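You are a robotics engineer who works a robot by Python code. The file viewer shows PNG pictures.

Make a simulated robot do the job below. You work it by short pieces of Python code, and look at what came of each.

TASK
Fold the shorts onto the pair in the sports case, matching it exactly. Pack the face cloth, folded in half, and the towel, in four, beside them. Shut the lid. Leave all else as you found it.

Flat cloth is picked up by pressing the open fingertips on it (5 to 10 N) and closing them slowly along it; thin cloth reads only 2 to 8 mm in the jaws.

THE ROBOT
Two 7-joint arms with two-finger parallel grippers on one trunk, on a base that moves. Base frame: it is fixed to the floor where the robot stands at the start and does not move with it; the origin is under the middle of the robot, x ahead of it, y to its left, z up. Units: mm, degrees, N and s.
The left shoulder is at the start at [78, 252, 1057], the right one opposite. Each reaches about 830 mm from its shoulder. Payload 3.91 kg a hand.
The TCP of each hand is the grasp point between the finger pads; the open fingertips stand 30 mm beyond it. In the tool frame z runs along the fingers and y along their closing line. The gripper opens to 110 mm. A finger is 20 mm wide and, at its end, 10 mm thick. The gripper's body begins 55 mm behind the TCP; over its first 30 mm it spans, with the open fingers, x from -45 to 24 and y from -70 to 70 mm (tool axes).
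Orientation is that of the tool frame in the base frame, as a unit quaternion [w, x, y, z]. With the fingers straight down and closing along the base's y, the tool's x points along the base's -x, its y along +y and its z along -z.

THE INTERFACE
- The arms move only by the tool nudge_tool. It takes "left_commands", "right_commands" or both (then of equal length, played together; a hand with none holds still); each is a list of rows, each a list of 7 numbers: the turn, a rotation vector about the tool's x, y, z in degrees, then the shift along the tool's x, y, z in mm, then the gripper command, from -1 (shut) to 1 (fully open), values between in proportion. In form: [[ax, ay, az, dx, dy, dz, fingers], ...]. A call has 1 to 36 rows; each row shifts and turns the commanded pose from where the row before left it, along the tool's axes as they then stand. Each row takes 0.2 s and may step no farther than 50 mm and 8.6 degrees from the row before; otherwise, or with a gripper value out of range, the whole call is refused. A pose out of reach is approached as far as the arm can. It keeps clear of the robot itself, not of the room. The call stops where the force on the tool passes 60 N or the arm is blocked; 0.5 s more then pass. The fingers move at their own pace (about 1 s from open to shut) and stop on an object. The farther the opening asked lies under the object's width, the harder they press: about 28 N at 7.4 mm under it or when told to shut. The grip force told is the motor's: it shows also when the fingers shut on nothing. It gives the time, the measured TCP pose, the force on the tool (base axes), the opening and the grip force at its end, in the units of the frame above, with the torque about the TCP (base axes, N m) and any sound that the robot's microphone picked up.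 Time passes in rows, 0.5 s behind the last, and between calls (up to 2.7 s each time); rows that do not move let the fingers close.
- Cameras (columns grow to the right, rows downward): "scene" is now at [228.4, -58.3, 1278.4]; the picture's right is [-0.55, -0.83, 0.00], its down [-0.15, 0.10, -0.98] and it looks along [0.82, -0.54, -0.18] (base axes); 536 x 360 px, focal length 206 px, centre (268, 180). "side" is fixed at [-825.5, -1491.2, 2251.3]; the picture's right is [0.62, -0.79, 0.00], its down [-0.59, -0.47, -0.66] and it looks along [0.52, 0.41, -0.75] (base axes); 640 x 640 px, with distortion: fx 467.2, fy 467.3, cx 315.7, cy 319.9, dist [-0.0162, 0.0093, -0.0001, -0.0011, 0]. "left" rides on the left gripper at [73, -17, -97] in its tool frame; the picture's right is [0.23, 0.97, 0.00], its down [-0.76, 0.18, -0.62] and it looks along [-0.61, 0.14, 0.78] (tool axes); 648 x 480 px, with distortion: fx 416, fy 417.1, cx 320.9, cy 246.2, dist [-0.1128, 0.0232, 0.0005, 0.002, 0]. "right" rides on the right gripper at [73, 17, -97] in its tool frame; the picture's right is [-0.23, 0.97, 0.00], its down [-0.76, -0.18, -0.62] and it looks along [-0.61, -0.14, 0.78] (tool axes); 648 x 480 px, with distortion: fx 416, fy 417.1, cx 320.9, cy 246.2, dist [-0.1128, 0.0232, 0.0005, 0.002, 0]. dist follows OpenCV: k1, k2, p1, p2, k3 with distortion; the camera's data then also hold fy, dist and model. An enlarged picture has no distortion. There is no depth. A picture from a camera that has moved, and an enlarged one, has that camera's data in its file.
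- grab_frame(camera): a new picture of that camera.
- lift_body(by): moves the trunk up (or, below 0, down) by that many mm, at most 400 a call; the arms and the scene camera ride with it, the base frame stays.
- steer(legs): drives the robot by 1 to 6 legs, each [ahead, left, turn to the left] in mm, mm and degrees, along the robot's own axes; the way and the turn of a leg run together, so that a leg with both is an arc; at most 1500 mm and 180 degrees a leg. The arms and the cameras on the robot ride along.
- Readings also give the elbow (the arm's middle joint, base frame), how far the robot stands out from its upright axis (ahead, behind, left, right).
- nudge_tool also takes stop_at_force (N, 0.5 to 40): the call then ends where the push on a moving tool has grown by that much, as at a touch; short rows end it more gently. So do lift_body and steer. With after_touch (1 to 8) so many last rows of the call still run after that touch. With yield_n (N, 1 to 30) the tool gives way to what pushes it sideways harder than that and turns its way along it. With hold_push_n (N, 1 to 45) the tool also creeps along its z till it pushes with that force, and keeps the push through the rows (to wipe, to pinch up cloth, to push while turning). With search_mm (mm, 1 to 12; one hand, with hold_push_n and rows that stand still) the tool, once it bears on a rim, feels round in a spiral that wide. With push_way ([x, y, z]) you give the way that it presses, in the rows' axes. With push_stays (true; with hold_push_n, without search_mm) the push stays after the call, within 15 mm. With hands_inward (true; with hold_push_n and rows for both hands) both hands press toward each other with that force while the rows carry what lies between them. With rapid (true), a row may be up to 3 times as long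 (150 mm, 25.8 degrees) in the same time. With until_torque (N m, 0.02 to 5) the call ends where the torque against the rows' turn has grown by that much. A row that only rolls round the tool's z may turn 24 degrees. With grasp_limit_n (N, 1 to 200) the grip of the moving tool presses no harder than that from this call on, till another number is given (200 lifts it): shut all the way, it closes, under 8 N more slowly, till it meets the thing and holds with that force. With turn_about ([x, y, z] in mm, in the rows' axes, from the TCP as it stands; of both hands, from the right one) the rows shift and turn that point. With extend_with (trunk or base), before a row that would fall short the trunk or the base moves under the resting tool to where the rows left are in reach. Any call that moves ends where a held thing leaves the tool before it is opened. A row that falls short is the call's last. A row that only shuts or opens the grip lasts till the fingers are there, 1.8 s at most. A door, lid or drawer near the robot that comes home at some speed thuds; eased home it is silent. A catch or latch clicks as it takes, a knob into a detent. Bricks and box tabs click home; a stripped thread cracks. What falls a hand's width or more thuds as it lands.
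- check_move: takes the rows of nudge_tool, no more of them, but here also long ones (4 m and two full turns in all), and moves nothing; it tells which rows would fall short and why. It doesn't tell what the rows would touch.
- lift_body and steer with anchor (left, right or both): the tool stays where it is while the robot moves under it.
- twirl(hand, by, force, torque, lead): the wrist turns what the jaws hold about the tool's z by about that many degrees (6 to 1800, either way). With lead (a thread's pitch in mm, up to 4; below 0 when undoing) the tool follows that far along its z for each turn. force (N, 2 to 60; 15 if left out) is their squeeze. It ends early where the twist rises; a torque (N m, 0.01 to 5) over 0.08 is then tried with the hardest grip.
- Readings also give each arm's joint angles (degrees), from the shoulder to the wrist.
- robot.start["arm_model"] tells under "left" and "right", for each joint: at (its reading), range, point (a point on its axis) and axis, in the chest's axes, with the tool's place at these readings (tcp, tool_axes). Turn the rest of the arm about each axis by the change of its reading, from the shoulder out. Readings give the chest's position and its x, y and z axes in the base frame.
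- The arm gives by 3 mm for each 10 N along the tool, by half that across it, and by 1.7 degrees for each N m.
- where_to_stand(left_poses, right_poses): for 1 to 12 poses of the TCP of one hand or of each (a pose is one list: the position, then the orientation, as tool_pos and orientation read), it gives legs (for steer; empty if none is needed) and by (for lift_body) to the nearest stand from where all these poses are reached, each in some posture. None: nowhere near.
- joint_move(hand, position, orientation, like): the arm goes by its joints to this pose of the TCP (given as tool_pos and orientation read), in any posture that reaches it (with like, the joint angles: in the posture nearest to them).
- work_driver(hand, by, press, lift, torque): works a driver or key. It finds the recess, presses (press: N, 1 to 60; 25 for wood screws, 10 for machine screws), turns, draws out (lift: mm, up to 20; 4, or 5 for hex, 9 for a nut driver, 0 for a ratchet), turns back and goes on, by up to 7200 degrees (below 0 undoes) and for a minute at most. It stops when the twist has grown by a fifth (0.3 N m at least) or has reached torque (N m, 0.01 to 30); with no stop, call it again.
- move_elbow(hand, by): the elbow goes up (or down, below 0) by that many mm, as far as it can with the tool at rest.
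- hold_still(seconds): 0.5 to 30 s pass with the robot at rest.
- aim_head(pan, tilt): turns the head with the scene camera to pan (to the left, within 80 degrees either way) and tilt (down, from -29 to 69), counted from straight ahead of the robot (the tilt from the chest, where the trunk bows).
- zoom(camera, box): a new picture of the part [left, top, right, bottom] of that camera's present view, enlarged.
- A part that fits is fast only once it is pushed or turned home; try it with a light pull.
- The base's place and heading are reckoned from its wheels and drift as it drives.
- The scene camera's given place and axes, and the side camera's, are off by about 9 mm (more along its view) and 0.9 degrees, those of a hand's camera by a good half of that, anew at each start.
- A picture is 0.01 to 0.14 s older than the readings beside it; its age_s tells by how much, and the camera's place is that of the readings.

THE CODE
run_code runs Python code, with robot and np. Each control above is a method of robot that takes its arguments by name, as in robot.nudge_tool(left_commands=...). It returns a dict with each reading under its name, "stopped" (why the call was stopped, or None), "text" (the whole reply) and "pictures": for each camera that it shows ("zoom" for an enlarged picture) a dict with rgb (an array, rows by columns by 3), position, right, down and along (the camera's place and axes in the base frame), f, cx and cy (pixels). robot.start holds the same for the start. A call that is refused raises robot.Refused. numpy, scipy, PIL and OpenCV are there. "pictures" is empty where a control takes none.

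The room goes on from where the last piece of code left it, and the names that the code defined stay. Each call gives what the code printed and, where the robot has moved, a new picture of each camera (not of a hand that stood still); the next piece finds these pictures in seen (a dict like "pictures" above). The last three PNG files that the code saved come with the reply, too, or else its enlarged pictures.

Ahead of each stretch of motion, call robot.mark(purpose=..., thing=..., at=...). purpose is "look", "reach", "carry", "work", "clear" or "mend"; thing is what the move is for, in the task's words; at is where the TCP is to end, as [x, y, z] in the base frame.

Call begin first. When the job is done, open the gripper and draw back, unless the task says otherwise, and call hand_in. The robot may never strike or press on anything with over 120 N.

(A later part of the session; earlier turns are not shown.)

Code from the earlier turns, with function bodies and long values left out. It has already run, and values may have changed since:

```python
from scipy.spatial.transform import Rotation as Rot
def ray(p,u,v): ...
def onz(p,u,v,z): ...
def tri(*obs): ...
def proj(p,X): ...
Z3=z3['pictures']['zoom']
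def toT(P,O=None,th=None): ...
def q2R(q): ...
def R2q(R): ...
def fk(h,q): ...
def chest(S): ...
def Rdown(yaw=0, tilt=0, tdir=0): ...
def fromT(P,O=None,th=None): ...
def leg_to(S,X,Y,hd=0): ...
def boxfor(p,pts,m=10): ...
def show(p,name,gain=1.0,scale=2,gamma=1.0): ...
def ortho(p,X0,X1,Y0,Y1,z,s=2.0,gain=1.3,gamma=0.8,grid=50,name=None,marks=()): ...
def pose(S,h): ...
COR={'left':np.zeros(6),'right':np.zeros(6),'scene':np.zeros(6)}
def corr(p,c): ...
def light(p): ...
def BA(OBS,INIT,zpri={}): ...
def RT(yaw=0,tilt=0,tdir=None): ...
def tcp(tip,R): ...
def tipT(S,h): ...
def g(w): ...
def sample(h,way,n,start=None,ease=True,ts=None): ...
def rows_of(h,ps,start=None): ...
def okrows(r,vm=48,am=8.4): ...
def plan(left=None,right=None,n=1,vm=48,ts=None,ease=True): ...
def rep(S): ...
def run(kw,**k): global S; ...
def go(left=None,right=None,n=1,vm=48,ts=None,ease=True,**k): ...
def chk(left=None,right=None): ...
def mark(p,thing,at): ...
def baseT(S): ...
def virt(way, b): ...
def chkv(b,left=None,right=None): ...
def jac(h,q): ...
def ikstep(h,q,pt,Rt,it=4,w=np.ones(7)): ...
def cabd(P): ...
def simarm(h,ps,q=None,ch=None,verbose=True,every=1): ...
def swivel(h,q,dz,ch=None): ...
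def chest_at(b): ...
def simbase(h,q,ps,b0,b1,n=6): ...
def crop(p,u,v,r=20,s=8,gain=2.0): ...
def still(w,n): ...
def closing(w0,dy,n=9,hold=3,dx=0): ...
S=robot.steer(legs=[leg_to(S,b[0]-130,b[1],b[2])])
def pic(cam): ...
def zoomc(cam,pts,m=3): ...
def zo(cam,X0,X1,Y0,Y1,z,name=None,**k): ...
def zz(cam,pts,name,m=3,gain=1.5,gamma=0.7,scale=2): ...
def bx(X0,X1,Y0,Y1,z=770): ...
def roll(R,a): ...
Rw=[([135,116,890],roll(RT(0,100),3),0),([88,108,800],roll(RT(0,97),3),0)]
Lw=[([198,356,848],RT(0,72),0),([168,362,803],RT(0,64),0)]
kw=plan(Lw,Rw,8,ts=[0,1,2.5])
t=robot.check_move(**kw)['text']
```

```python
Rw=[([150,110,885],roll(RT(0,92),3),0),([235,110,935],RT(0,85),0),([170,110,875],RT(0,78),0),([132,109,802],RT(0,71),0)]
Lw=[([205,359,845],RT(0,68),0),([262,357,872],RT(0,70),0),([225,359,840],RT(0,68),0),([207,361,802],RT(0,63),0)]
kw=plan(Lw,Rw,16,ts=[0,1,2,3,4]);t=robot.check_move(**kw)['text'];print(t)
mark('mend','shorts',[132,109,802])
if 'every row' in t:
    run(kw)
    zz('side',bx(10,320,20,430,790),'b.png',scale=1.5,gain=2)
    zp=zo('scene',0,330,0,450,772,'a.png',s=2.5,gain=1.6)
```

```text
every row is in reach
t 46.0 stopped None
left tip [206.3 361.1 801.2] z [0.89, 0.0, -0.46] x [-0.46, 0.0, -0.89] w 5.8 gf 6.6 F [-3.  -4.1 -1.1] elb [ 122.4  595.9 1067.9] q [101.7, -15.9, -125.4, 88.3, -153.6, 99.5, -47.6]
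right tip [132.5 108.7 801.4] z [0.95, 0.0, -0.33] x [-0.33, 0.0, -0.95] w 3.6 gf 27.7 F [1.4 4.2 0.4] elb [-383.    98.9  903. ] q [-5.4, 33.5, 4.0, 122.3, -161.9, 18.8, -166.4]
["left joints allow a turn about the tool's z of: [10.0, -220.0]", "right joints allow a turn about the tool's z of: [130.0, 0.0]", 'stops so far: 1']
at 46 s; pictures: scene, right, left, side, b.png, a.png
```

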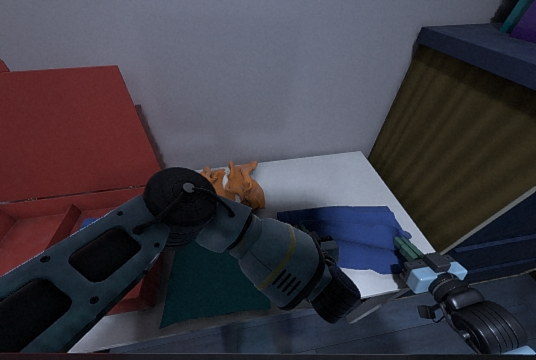

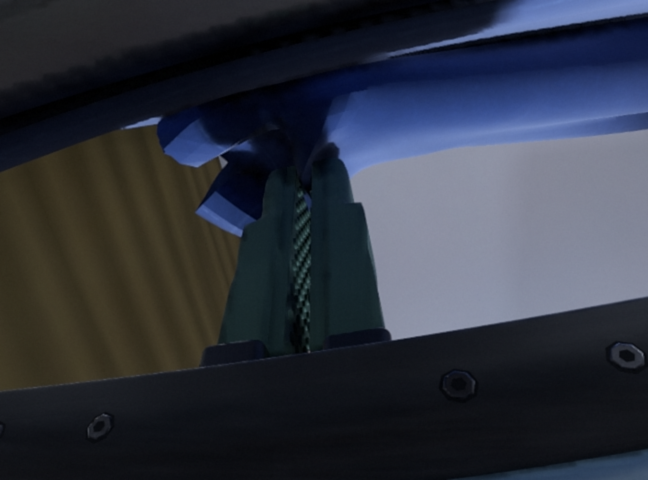

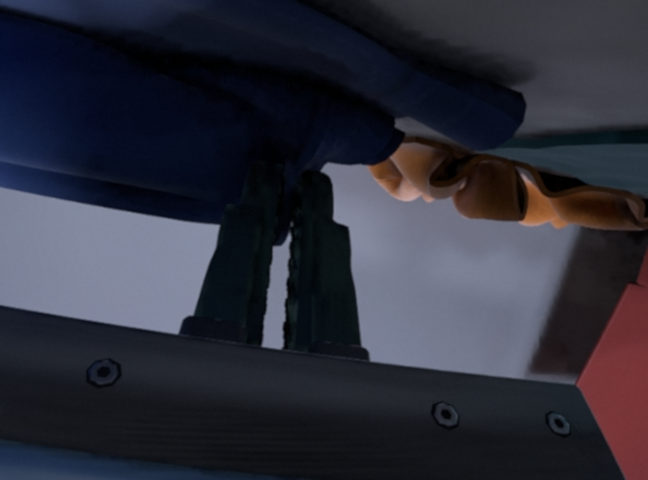

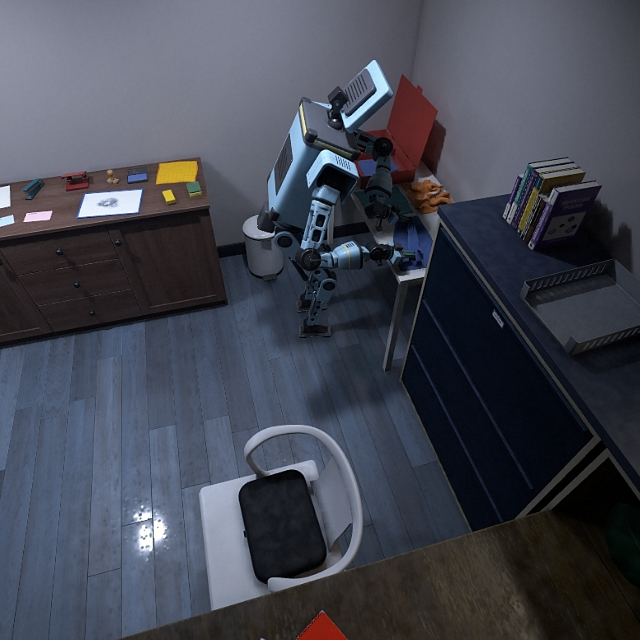

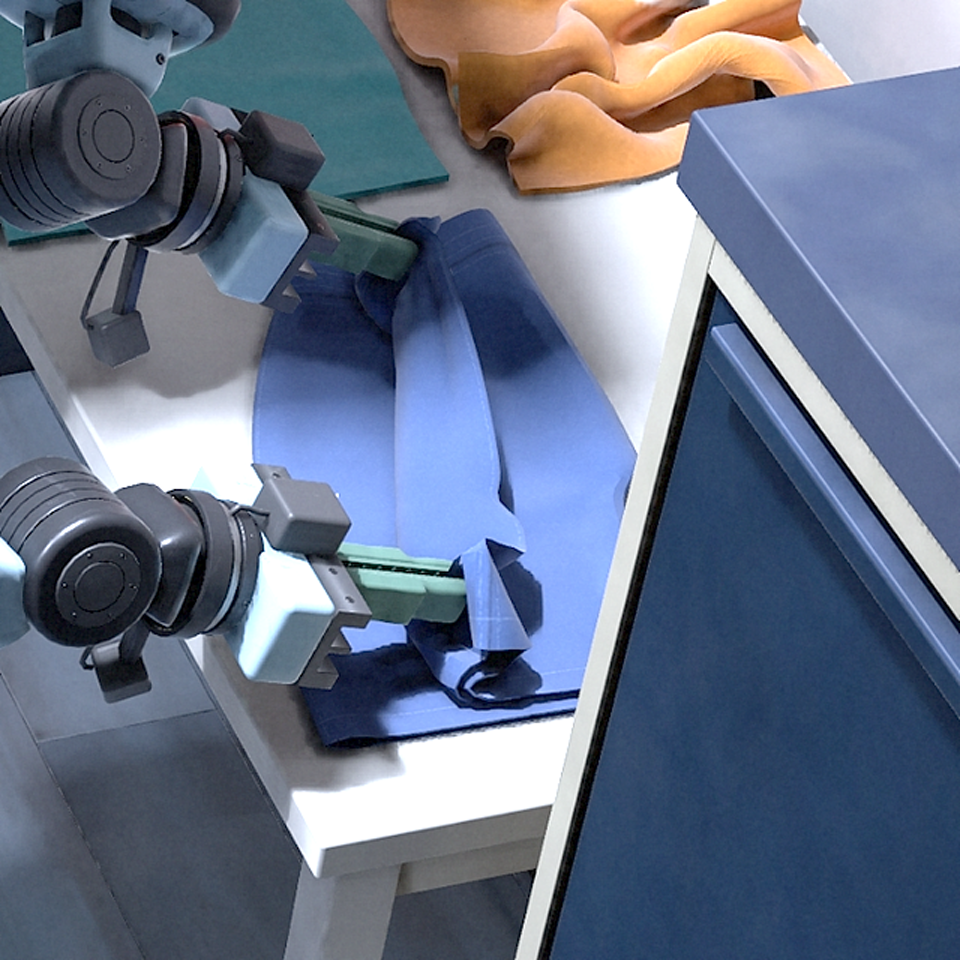

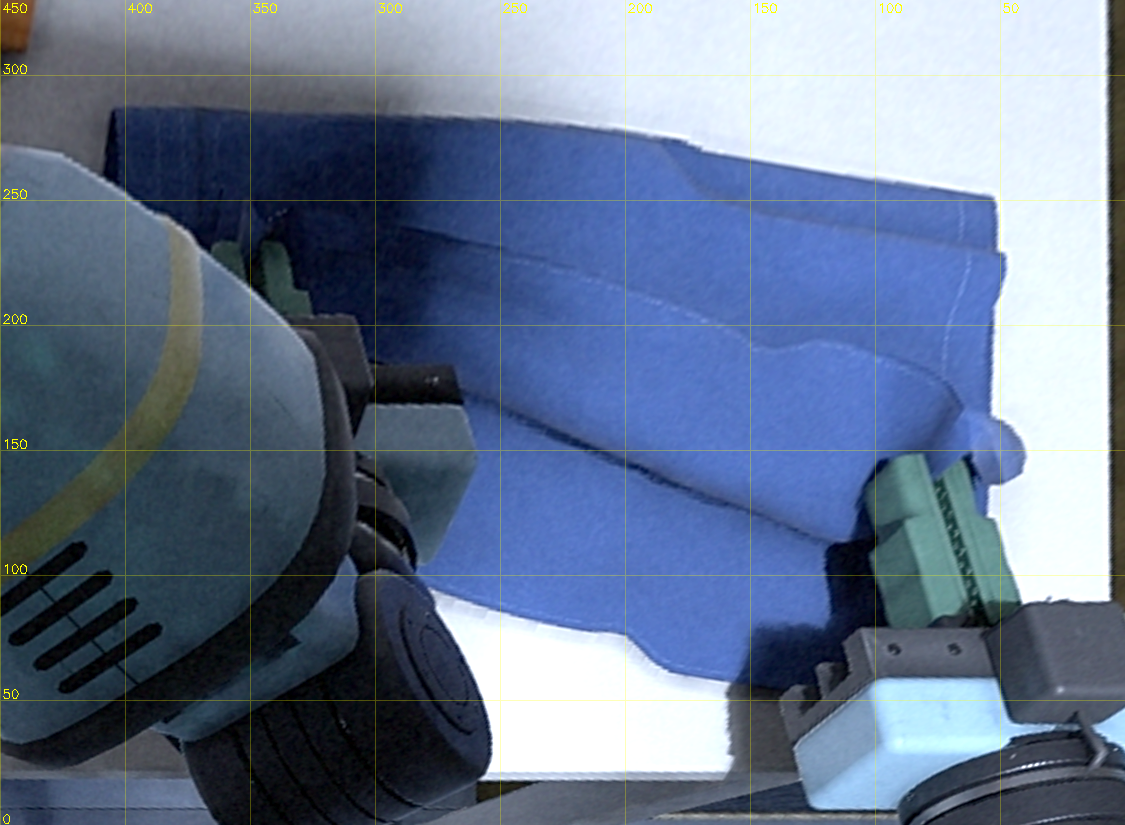

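```python
mark('clear','shorts',[60,109,840])
Rw=[([131,109,800],RT(0,71),30),([128,109,801],RT(0,70),45),([45,109,835],RT(0,62),45)]
Lw=[([205,361,800],RT(0,63),30),([202,361,801],RT(0,63),45),([135,375,845],RT(0,50),45)]
kw=plan(Lw,Rw,10,ts=[0,2,4,9],ease=False);t=robot.check_move(**kw)['text'];print(t)
if 'every row' in t:
    run(kw)
    zz('side',bx(10,320,20,430,790),'b.png',scale=1.5,gain=2)
    zp=zo('scene',0,330,0,450,772,'a.png',s=2.5,gain=1.6)
```

```text
every row is in reach
t 48.9 stopped None
left tip [137.  376.4 845.8] z [0.77, 0.0, -0.64] x [-0.64, -0.0, -0.77] w 45.1 gf 0.0 F [-1.5 -0.2 -0.6] elb [ 136.8  604.6 1106.2] q [108.1, -13.4, -116.1, 105.2, -139.4, 104.3, -45.2]
right tip [ 45.  108.3 835.8] z [0.88, -0.0, -0.47] x [-0.47, -0.0, -0.88] w 45.1 gf 0.0 F [ 0.2 -0.2 -0.1] elb [-455.7   85.8  972.1] q [-26.1, 37.6, 18.2, 139.1, -157.8, 27.7, -162.9]
["left joints allow a turn about the tool's z of: [30.0, -230.0]", "right joints allow a turn about the tool's z of: [140.0, -10.0]", 'stops so far: 1']
at 49 s; pictures: scene, right, left, side, b.png, a.png
```

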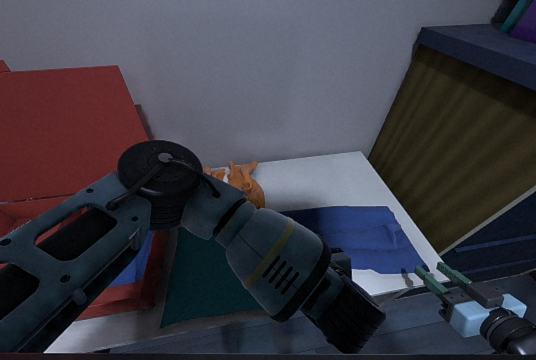

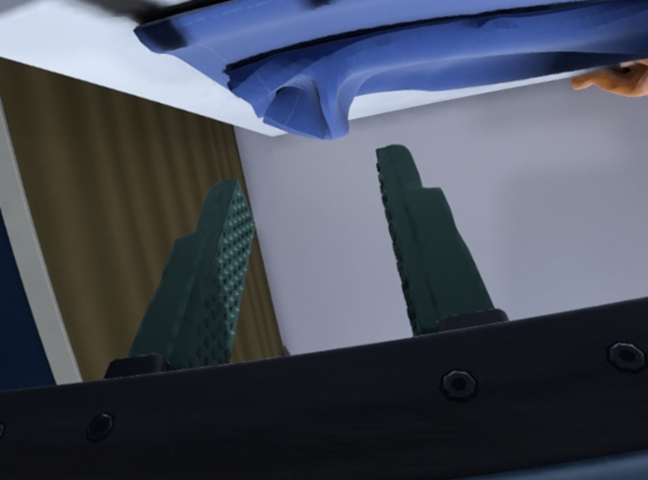

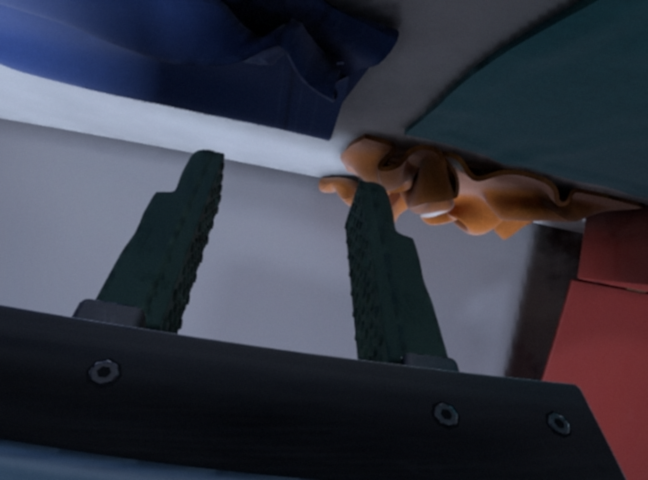

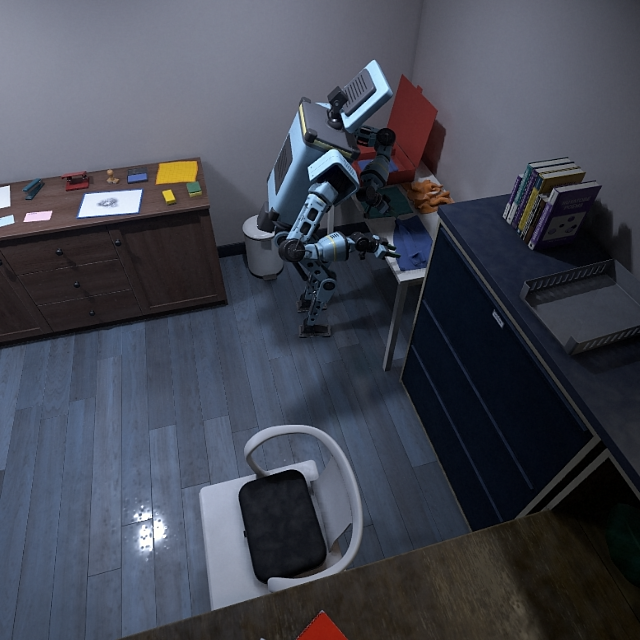

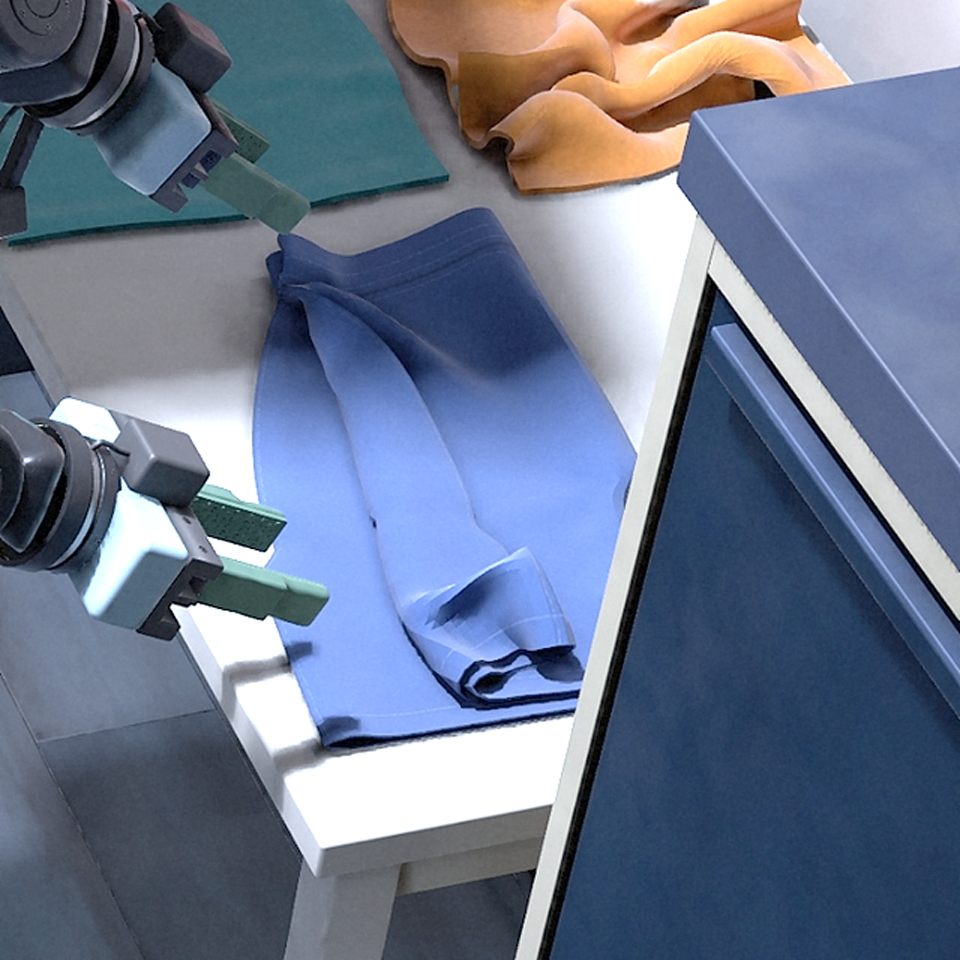

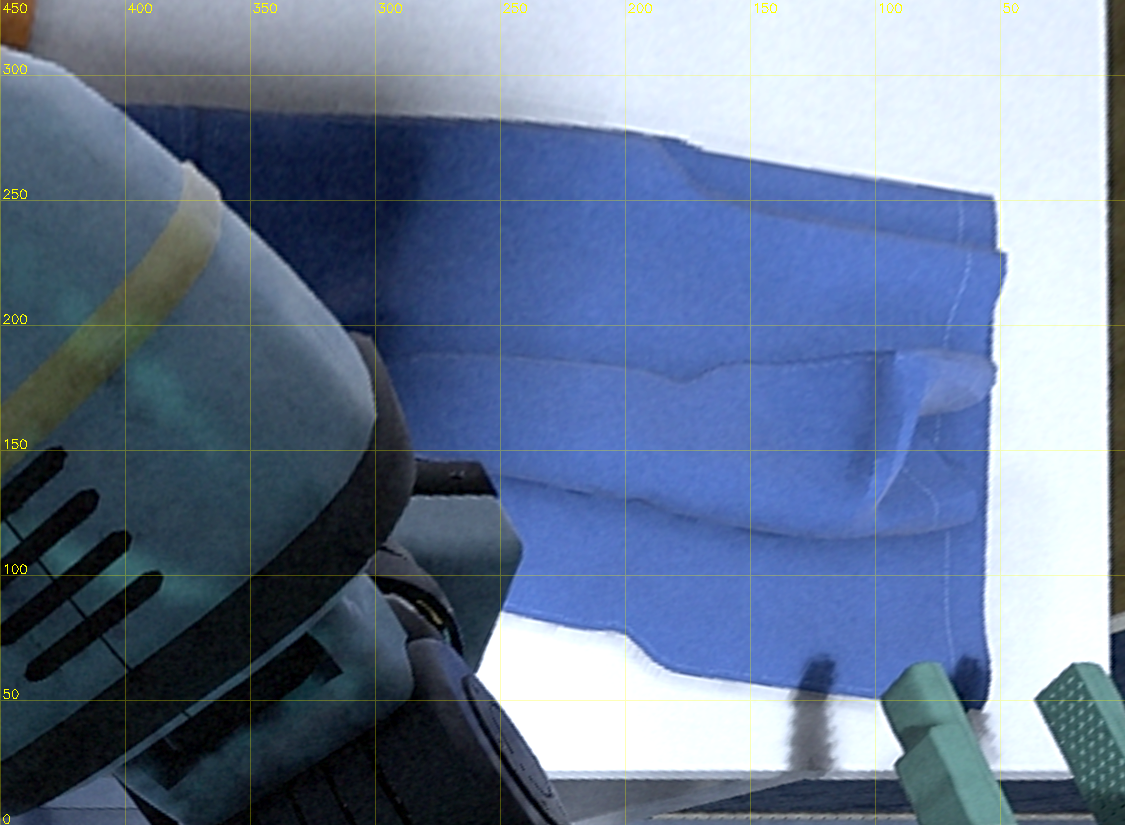

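```python
pr=pic('right');zr=corr(robot.zoom(camera='right',box=[200,40,400,190])['pictures']['zoom'],COR['right']);show(zr,'c.png',1.5,1.6,0.7)
zs=zz('scene',bx(110,200,40,130,785),'a.png')
uv=proj(zp,fromT([189.2,91.2,772]))[0]
x,e=tri((zp,*uv),(pr,333,138));print(toT(x),e)
uv=proj(zp,fromT([182,52,772]))[0]
x,e=tri((zp,*uv),(pr,268,122));print(toT(x),e)
```

```text
[172.7 114.3 809. ] [3.2, 3.2]
[171.7  71.6 793.7] [1.7, 1.7]
at 49 s; pictures: c.png, a.png
```

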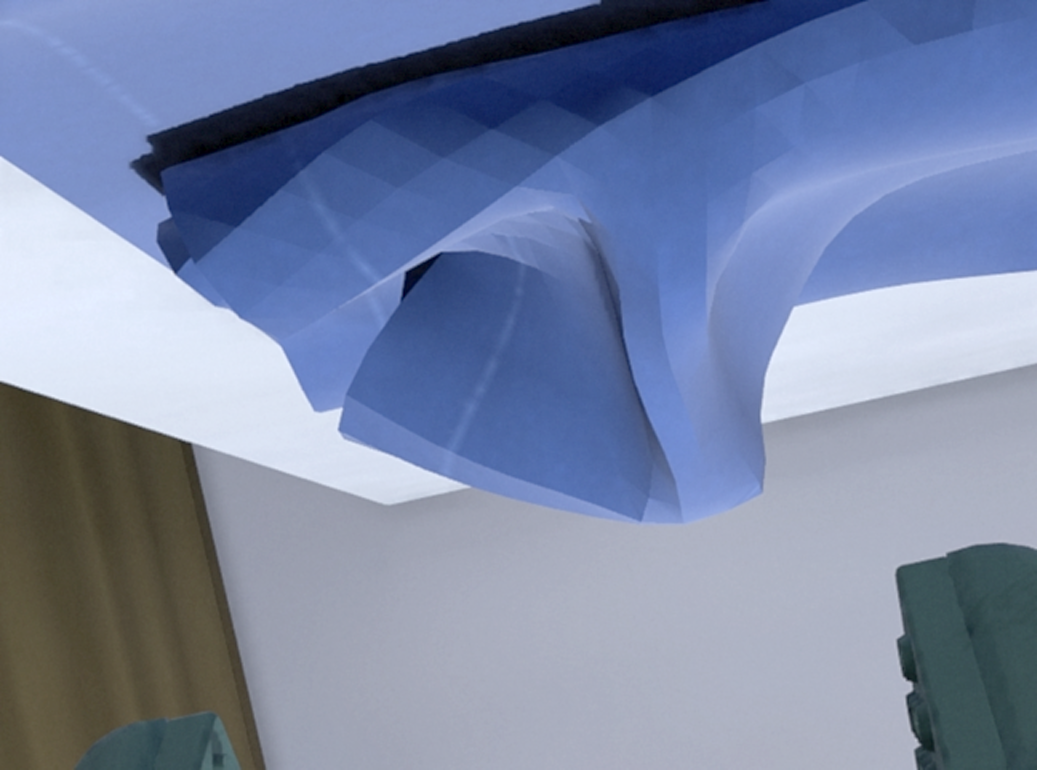

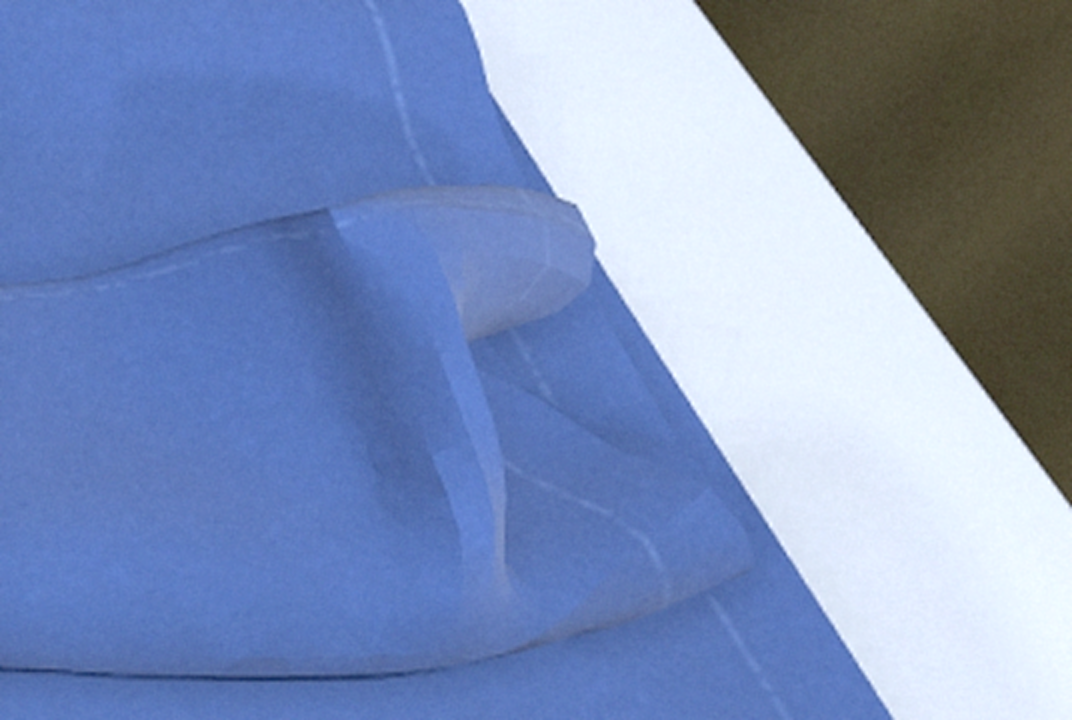

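```python
Rw=[([130,105,850],RT(-10,28),40),([205,105,830],RT(-15,8),40),([208,105,784],RT(-15,5),40)]
ps=sample('right',Rw,12);q,m=simarm('right',ps,every=2);print(m)
Rw2=[([130,103,786],RT(-15,8),40),([55,100,786],RT(-15,15),40),([25,100,830],RT(-15,20),40)]
q,m=simarm('right',sample('right',Rw2,10,start=ps[-1]),q,every=3);print(m)
chk(right=Rw+Rw2)
```

```text
0 elb [-443.2   77.8  966.5] cab 261 err 0 [ -23.   39.   18.  141. -157.   35. -161.]
2 elb [-394.1   46.8  953.5] cab 232 err 0 [ -12.   45.   15.  142. -154.   55. -155.]
4 elb [-308.7    9.3  949.8] cab 191 err 0 [  10.   51.    3.  138. -146.   76. -147.]
6 elb [-212.9    6.2  943.9] cab 155 err 0 [  35.   49.  -13.  127. -138.   93. -144.]
8 elb [-126.6   31.6  943.2] cab 125 err 0 [  54.   41.  -23.  107. -136.  104. -147.]
10 elb [-105.    45.7  940.9] cab 120 err 0 [  57.   37.  -26.   97. -136.  105. -149.]
11 elb [-105.8   50.4  935.8] cab 121 err 0 [  57.   36.  -27.   94. -137.  102. -150.]
119.47201520686109
0 elb [-119.4   44.6  933.6] cab 121 err 0 [  54.   38.  -26.   98. -136.  102. -149.]
3 elb [-185.3   19.6  933.7] cab 134 err 0 [  41.   46.  -20.  113. -134.  100. -144.]
6 elb [-281.5   -7.   963.6] cab 170 err 0 [  17.   56.   -8.  131. -137.   89. -138.]
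9 elb [-320.1  -20.5  998.3] cab 200 err 0 [   3.   61.    6.  142. -135.   86. -134.]
121.32473411600387
every row is in reach
at 49 s; pictures: scene, side
```

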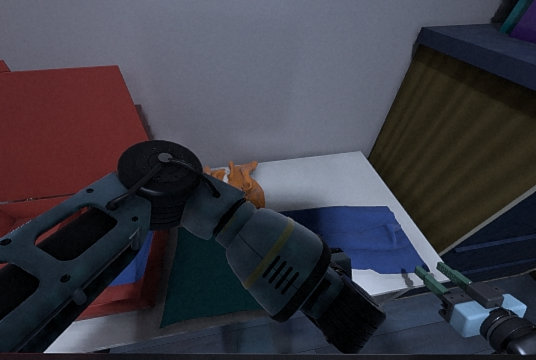

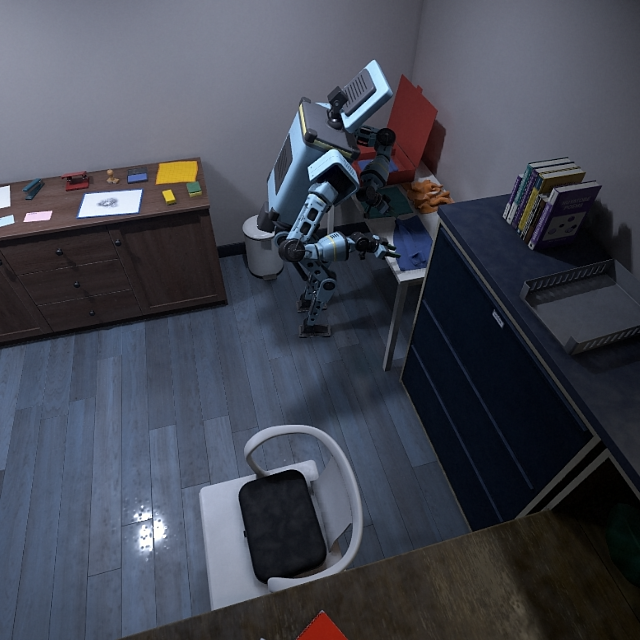

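```python
mark('mend','shorts',[95,103,786])
Rw=[([130,105,850],RT(-10,28),36),([205,105,830],RT(-15,8),36),([208,105,784],RT(-15,3),36)]
Lw=[([140,450,890],RT(-10,35),48),([160,520,915],RT(-25,20),48),([170,540,920],RT(-30,15),48)]
kw=plan(Lw,Rw,12,ts=[0,2,3.5,4.5]);t=robot.check_move(**kw)['text'];print(t)
if 'every row' in t:
    run(kw)
    go(right=[([95,103,786],RT(-15,5),36)],n=8)
    zz('side',bx(10,320,20,430,790),'b.png',scale=1.5,gain=2)
    zp=zo('scene',0,330,0,450,772,'a.png',s=2.5,gain=1.6)
```

```text
every row is in reach
t 51.7 stopped None
left tip [169.7 539.6 919.2] z [0.22, -0.13, -0.97] x [-0.84, 0.48, -0.26] w 48.0 gf 0.1 F [-0.4 -0.1  0.3] elb [ 158.2  868.  1201. ] q [125.4, 33.5, -105.8, 127.9, -104.1, 72.4, -103.2]
right tip [207.8 104.1 783.2] z [0.05, -0.01, -1.0] x [-0.96, 0.27, -0.05] w 36.0 gf 0.1 F [ 0.1 -0.3  0.4] elb [-98.5  27.5 965.1] q [62.8, 41.7, -38.0, 91.8, -127.9, 98.1, -145.3]
["left joints allow a turn about the tool's z of: [70.0, -290.0]", "right joints allow a turn about the tool's z of: [340.0, -30.0]", 'stops so far: 1']
t 53.7 stopped None
left tip [169.4 539.6 919.2] z [0.22, -0.14, -0.97] x [-0.84, 0.48, -0.26] w 48.0 gf 0.0 F [-0.4 -0.1  0.3] elb [ 158.2  868.  1201. ] q [125.4, 33.5, -105.8, 127.9, -104.1, 72.5, -103.0]
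right tip [ 94.9 102.7 785.8] z [0.09, -0.02, -1.0] x [-0.96, 0.25, -0.09] w 36.0 gf 0.0 F [-0.1 -0.2 -0.1] elb [-203.7  -23.6  988. ] q [43.5, 58.7, -30.9, 117.9, -123.9, 92.1, -135.4]
["right joints allow a turn about the tool's z of: [330.0, -40.0]", 'stops so far: 1']
at 54 s; pictures: scene, right, left, side, b.png, a.png
```

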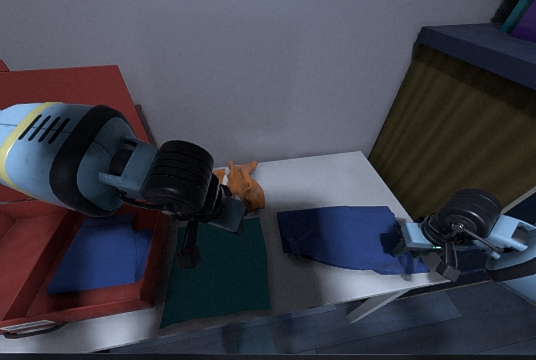

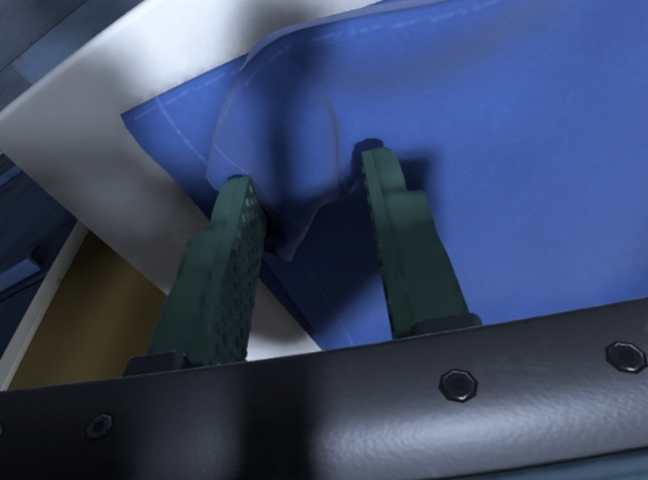

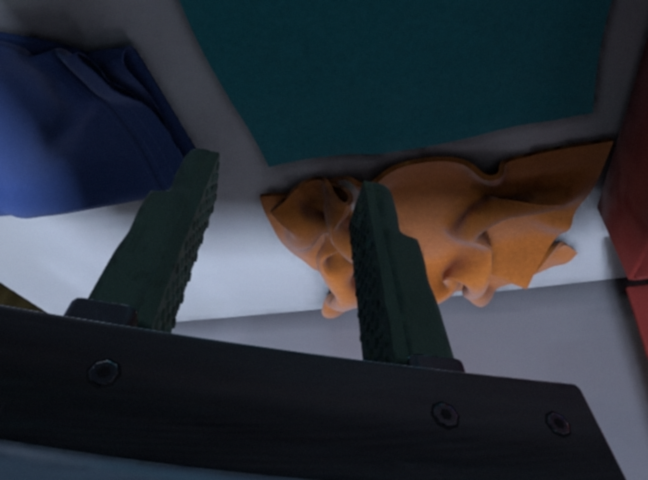

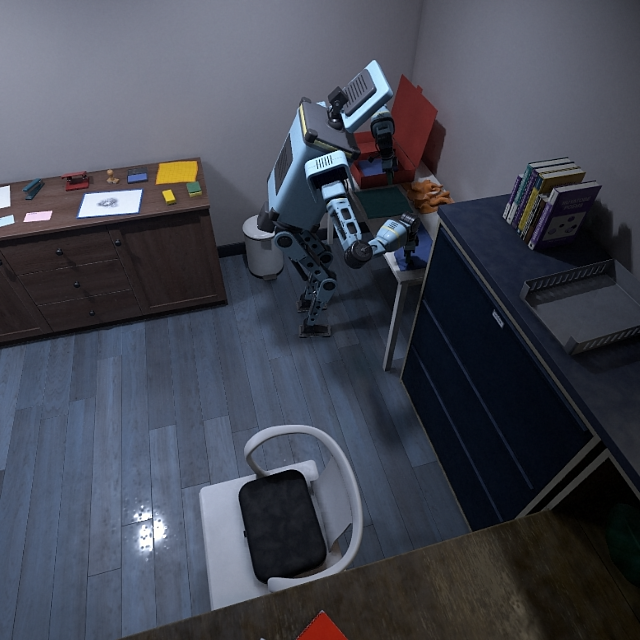

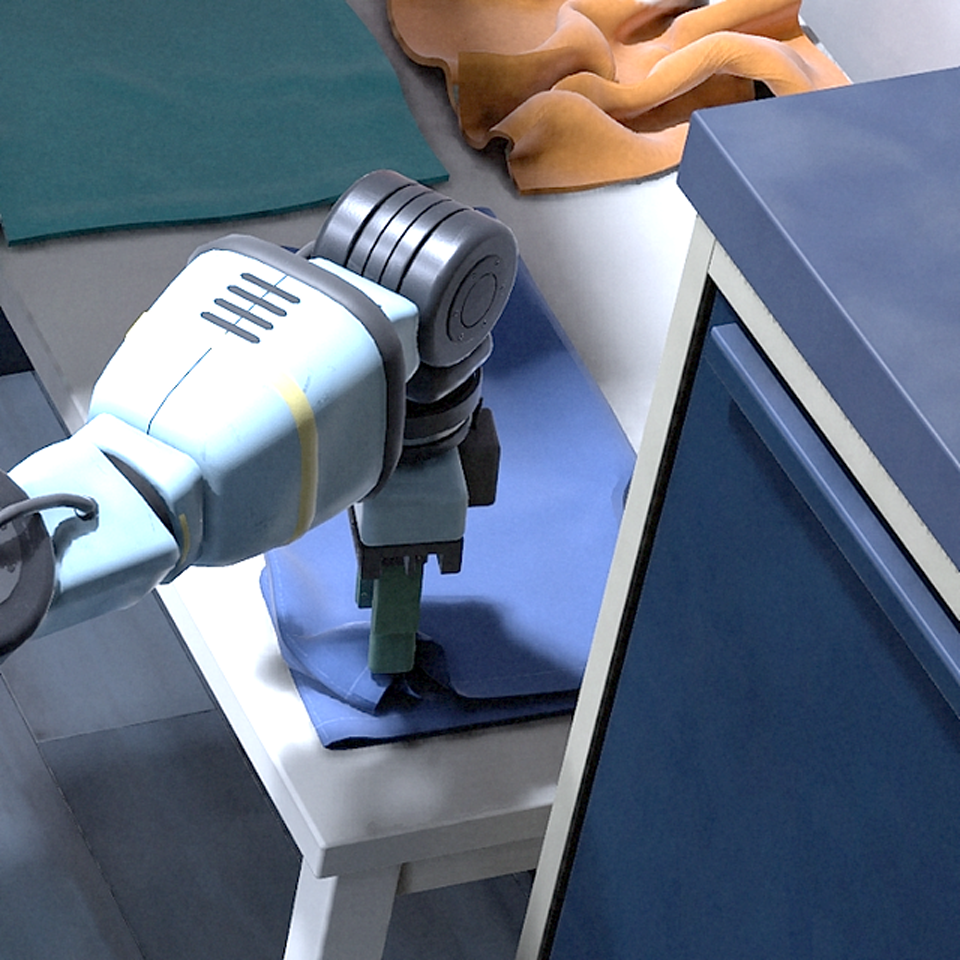

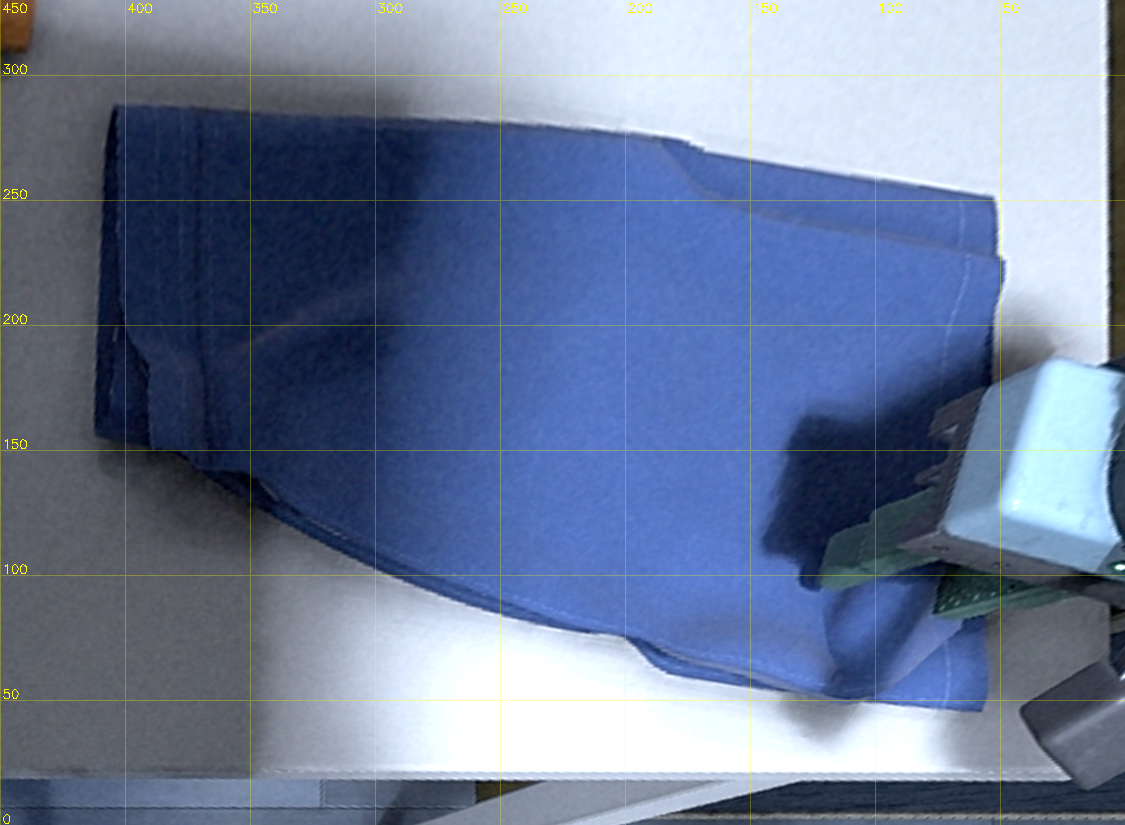

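```python
go(right=[([60,90,783],RT(-15,5),36),([25,72,786],RT(-15,8),36),([5,80,850],RT(-15,20),45)],n=8)
zz('side',bx(10,320,20,430,790),'b.png',scale=1.5,gain=2)
zp=zo('scene',0,330,0,450,772,'a.png',s=2.5,gain=1.6)
```

```text
t 56.0 stopped None
left tip [169.4 539.5 919. ] z [0.22, -0.13, -0.97] x [-0.84, 0.48, -0.26] w 48.0 gf 0.2 F [-0.3 -0.1  0.2] elb [ 158.2  868.  1201. ] q [125.3, 33.4, -105.8, 127.9, -104.2, 72.5, -103.0]
right tip [  5.4  80.3 850.3] z [0.33, -0.09, -0.94] x [-0.91, 0.24, -0.34] w 46.1 gf 0.1 F [ 0.1 -0.1  0.3] elb [-258.4  -60.5 1240. ] q [18.4, 107.6, -28.4, 143.7, -132.3, 47.9, -103.8]
["right joints allow a turn about the tool's z of: [280.0, -110.0]", 'stops so far: 1']
at 56 s; pictures: scene, right, side, b.png, a.png
```

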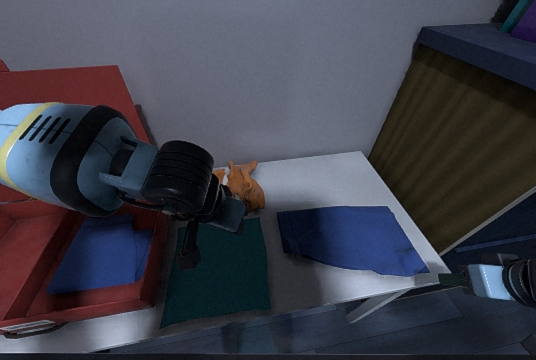

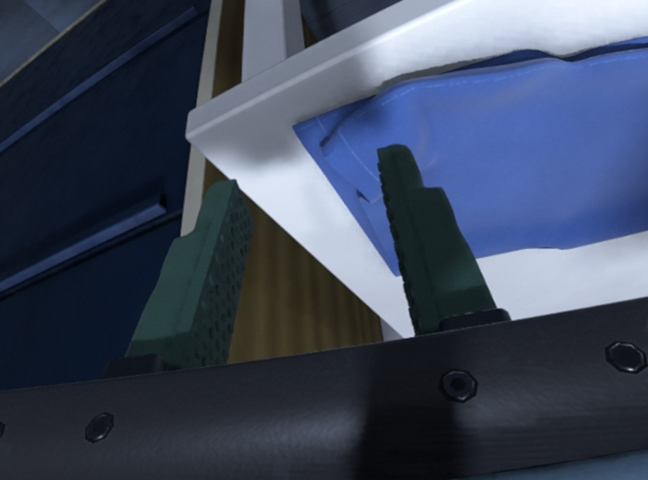

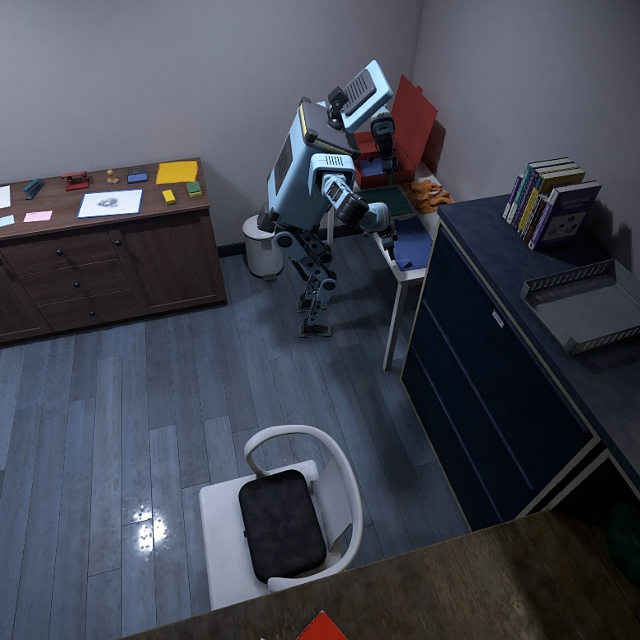

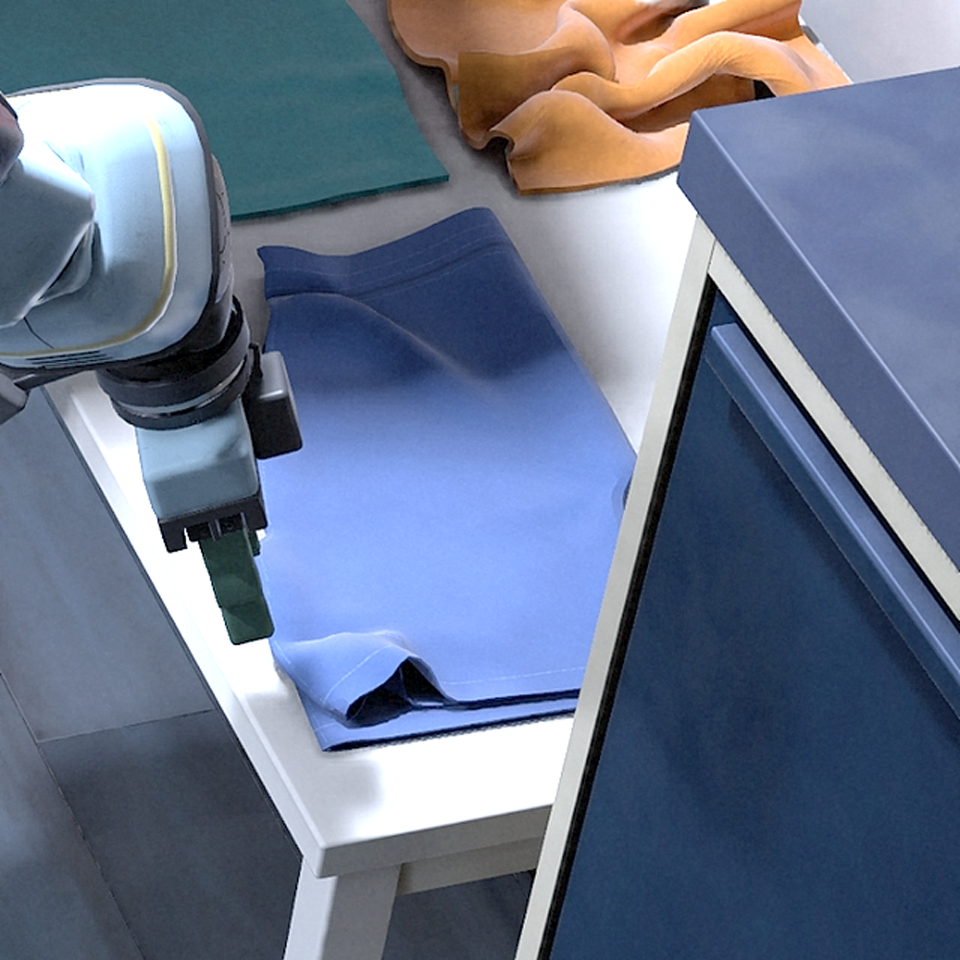

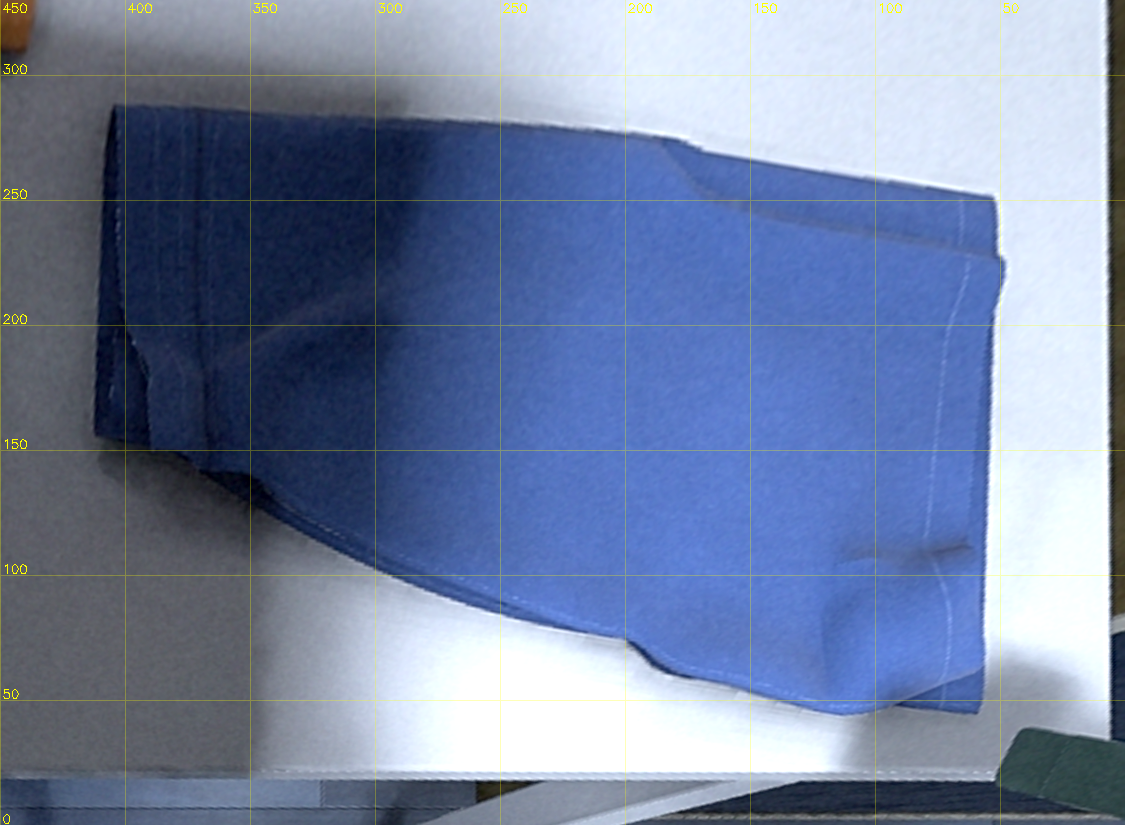

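```python
zz('side',bx(40,130,40,130,790),'b.png',scale=1.2,gain=2)
zz('scene',bx(40,130,40,140,780),'a.png',scale=1.6)
zz('left',bx(130,290,320,420,775),'c.png',scale=1.5,gain=3)
```

```text
at 56 s; pictures: b.png, a.png, c.png
```

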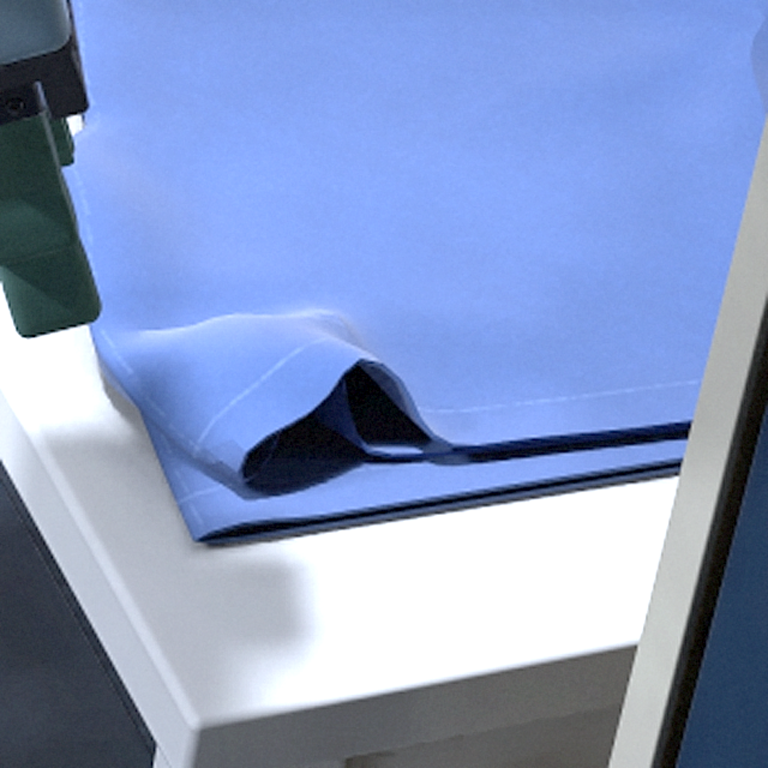

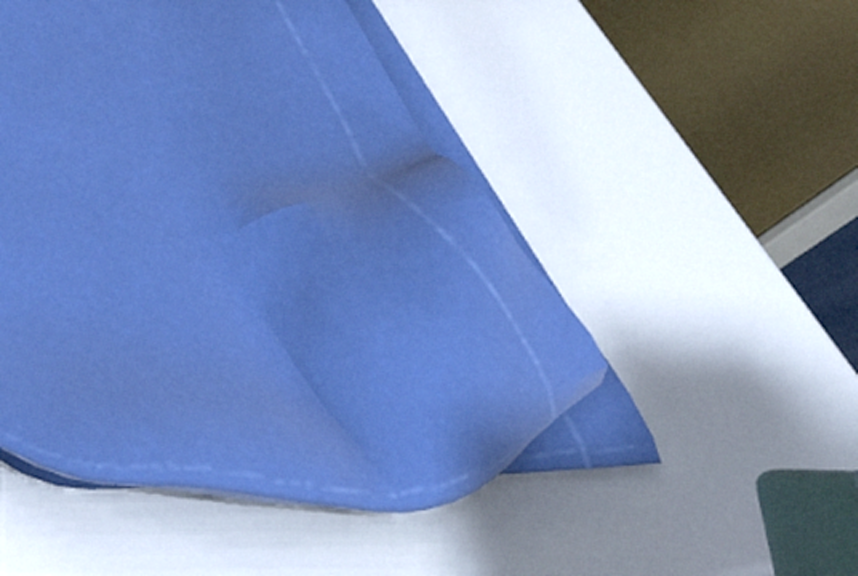

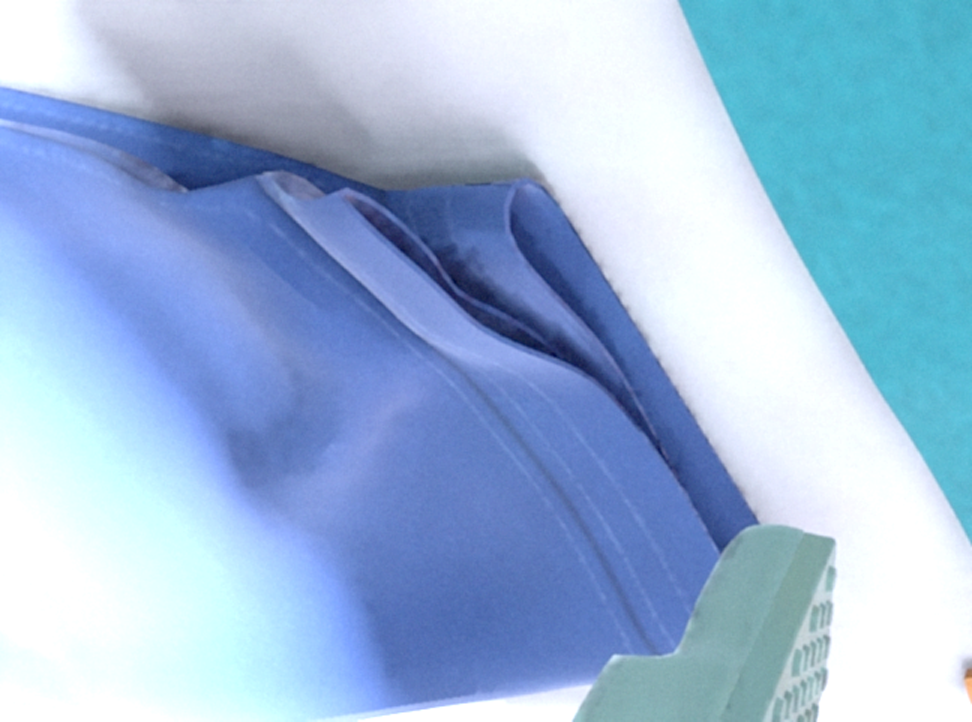

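```python
zw=robot.zoom(camera='side',box=[215,130,405,340])['pictures']['zoom'];show(zw,'a.png',1.6,1.5,0.7)
sd0=robot.start['pictures']['side']
# side camera offset from known table points
for n,uv,z in(('tabFR',(319,591),762),('tealFL',(196,354),765),('tealBR',(353,406),765),('tabFL',(120,231),762),('cFL',(150,204),842),('cFR',(216,314),842),('cBR',(361,293),842),('cBL',(281,186),842)):
    print(n,toT(onz(Z3,*uv,z)))
print(baseT(S))
zp=zo('scene',0,440,690,1230,842,'b.png',s=2,gain=1.6)
```

```text
tabFR [  4.7  11.2 762. ]
tealFL [ 23.1 740.2 765. ]
tealBR [268.9 484.9 765. ]
tabFL [  11.2 1276.3  762. ]
cFL [  69.9 1234.2  842. ]
cFR [ 67.2 757.2 842. ]
cBR [388.2 753.  842. ]
cBL [ 392.8 1235.4  842. ]
(np.float64(-255.34575123510848), np.float64(521.6086150804816), np.float64(-9.399999999999999))
at 56 s; pictures: a.png, b.png
```

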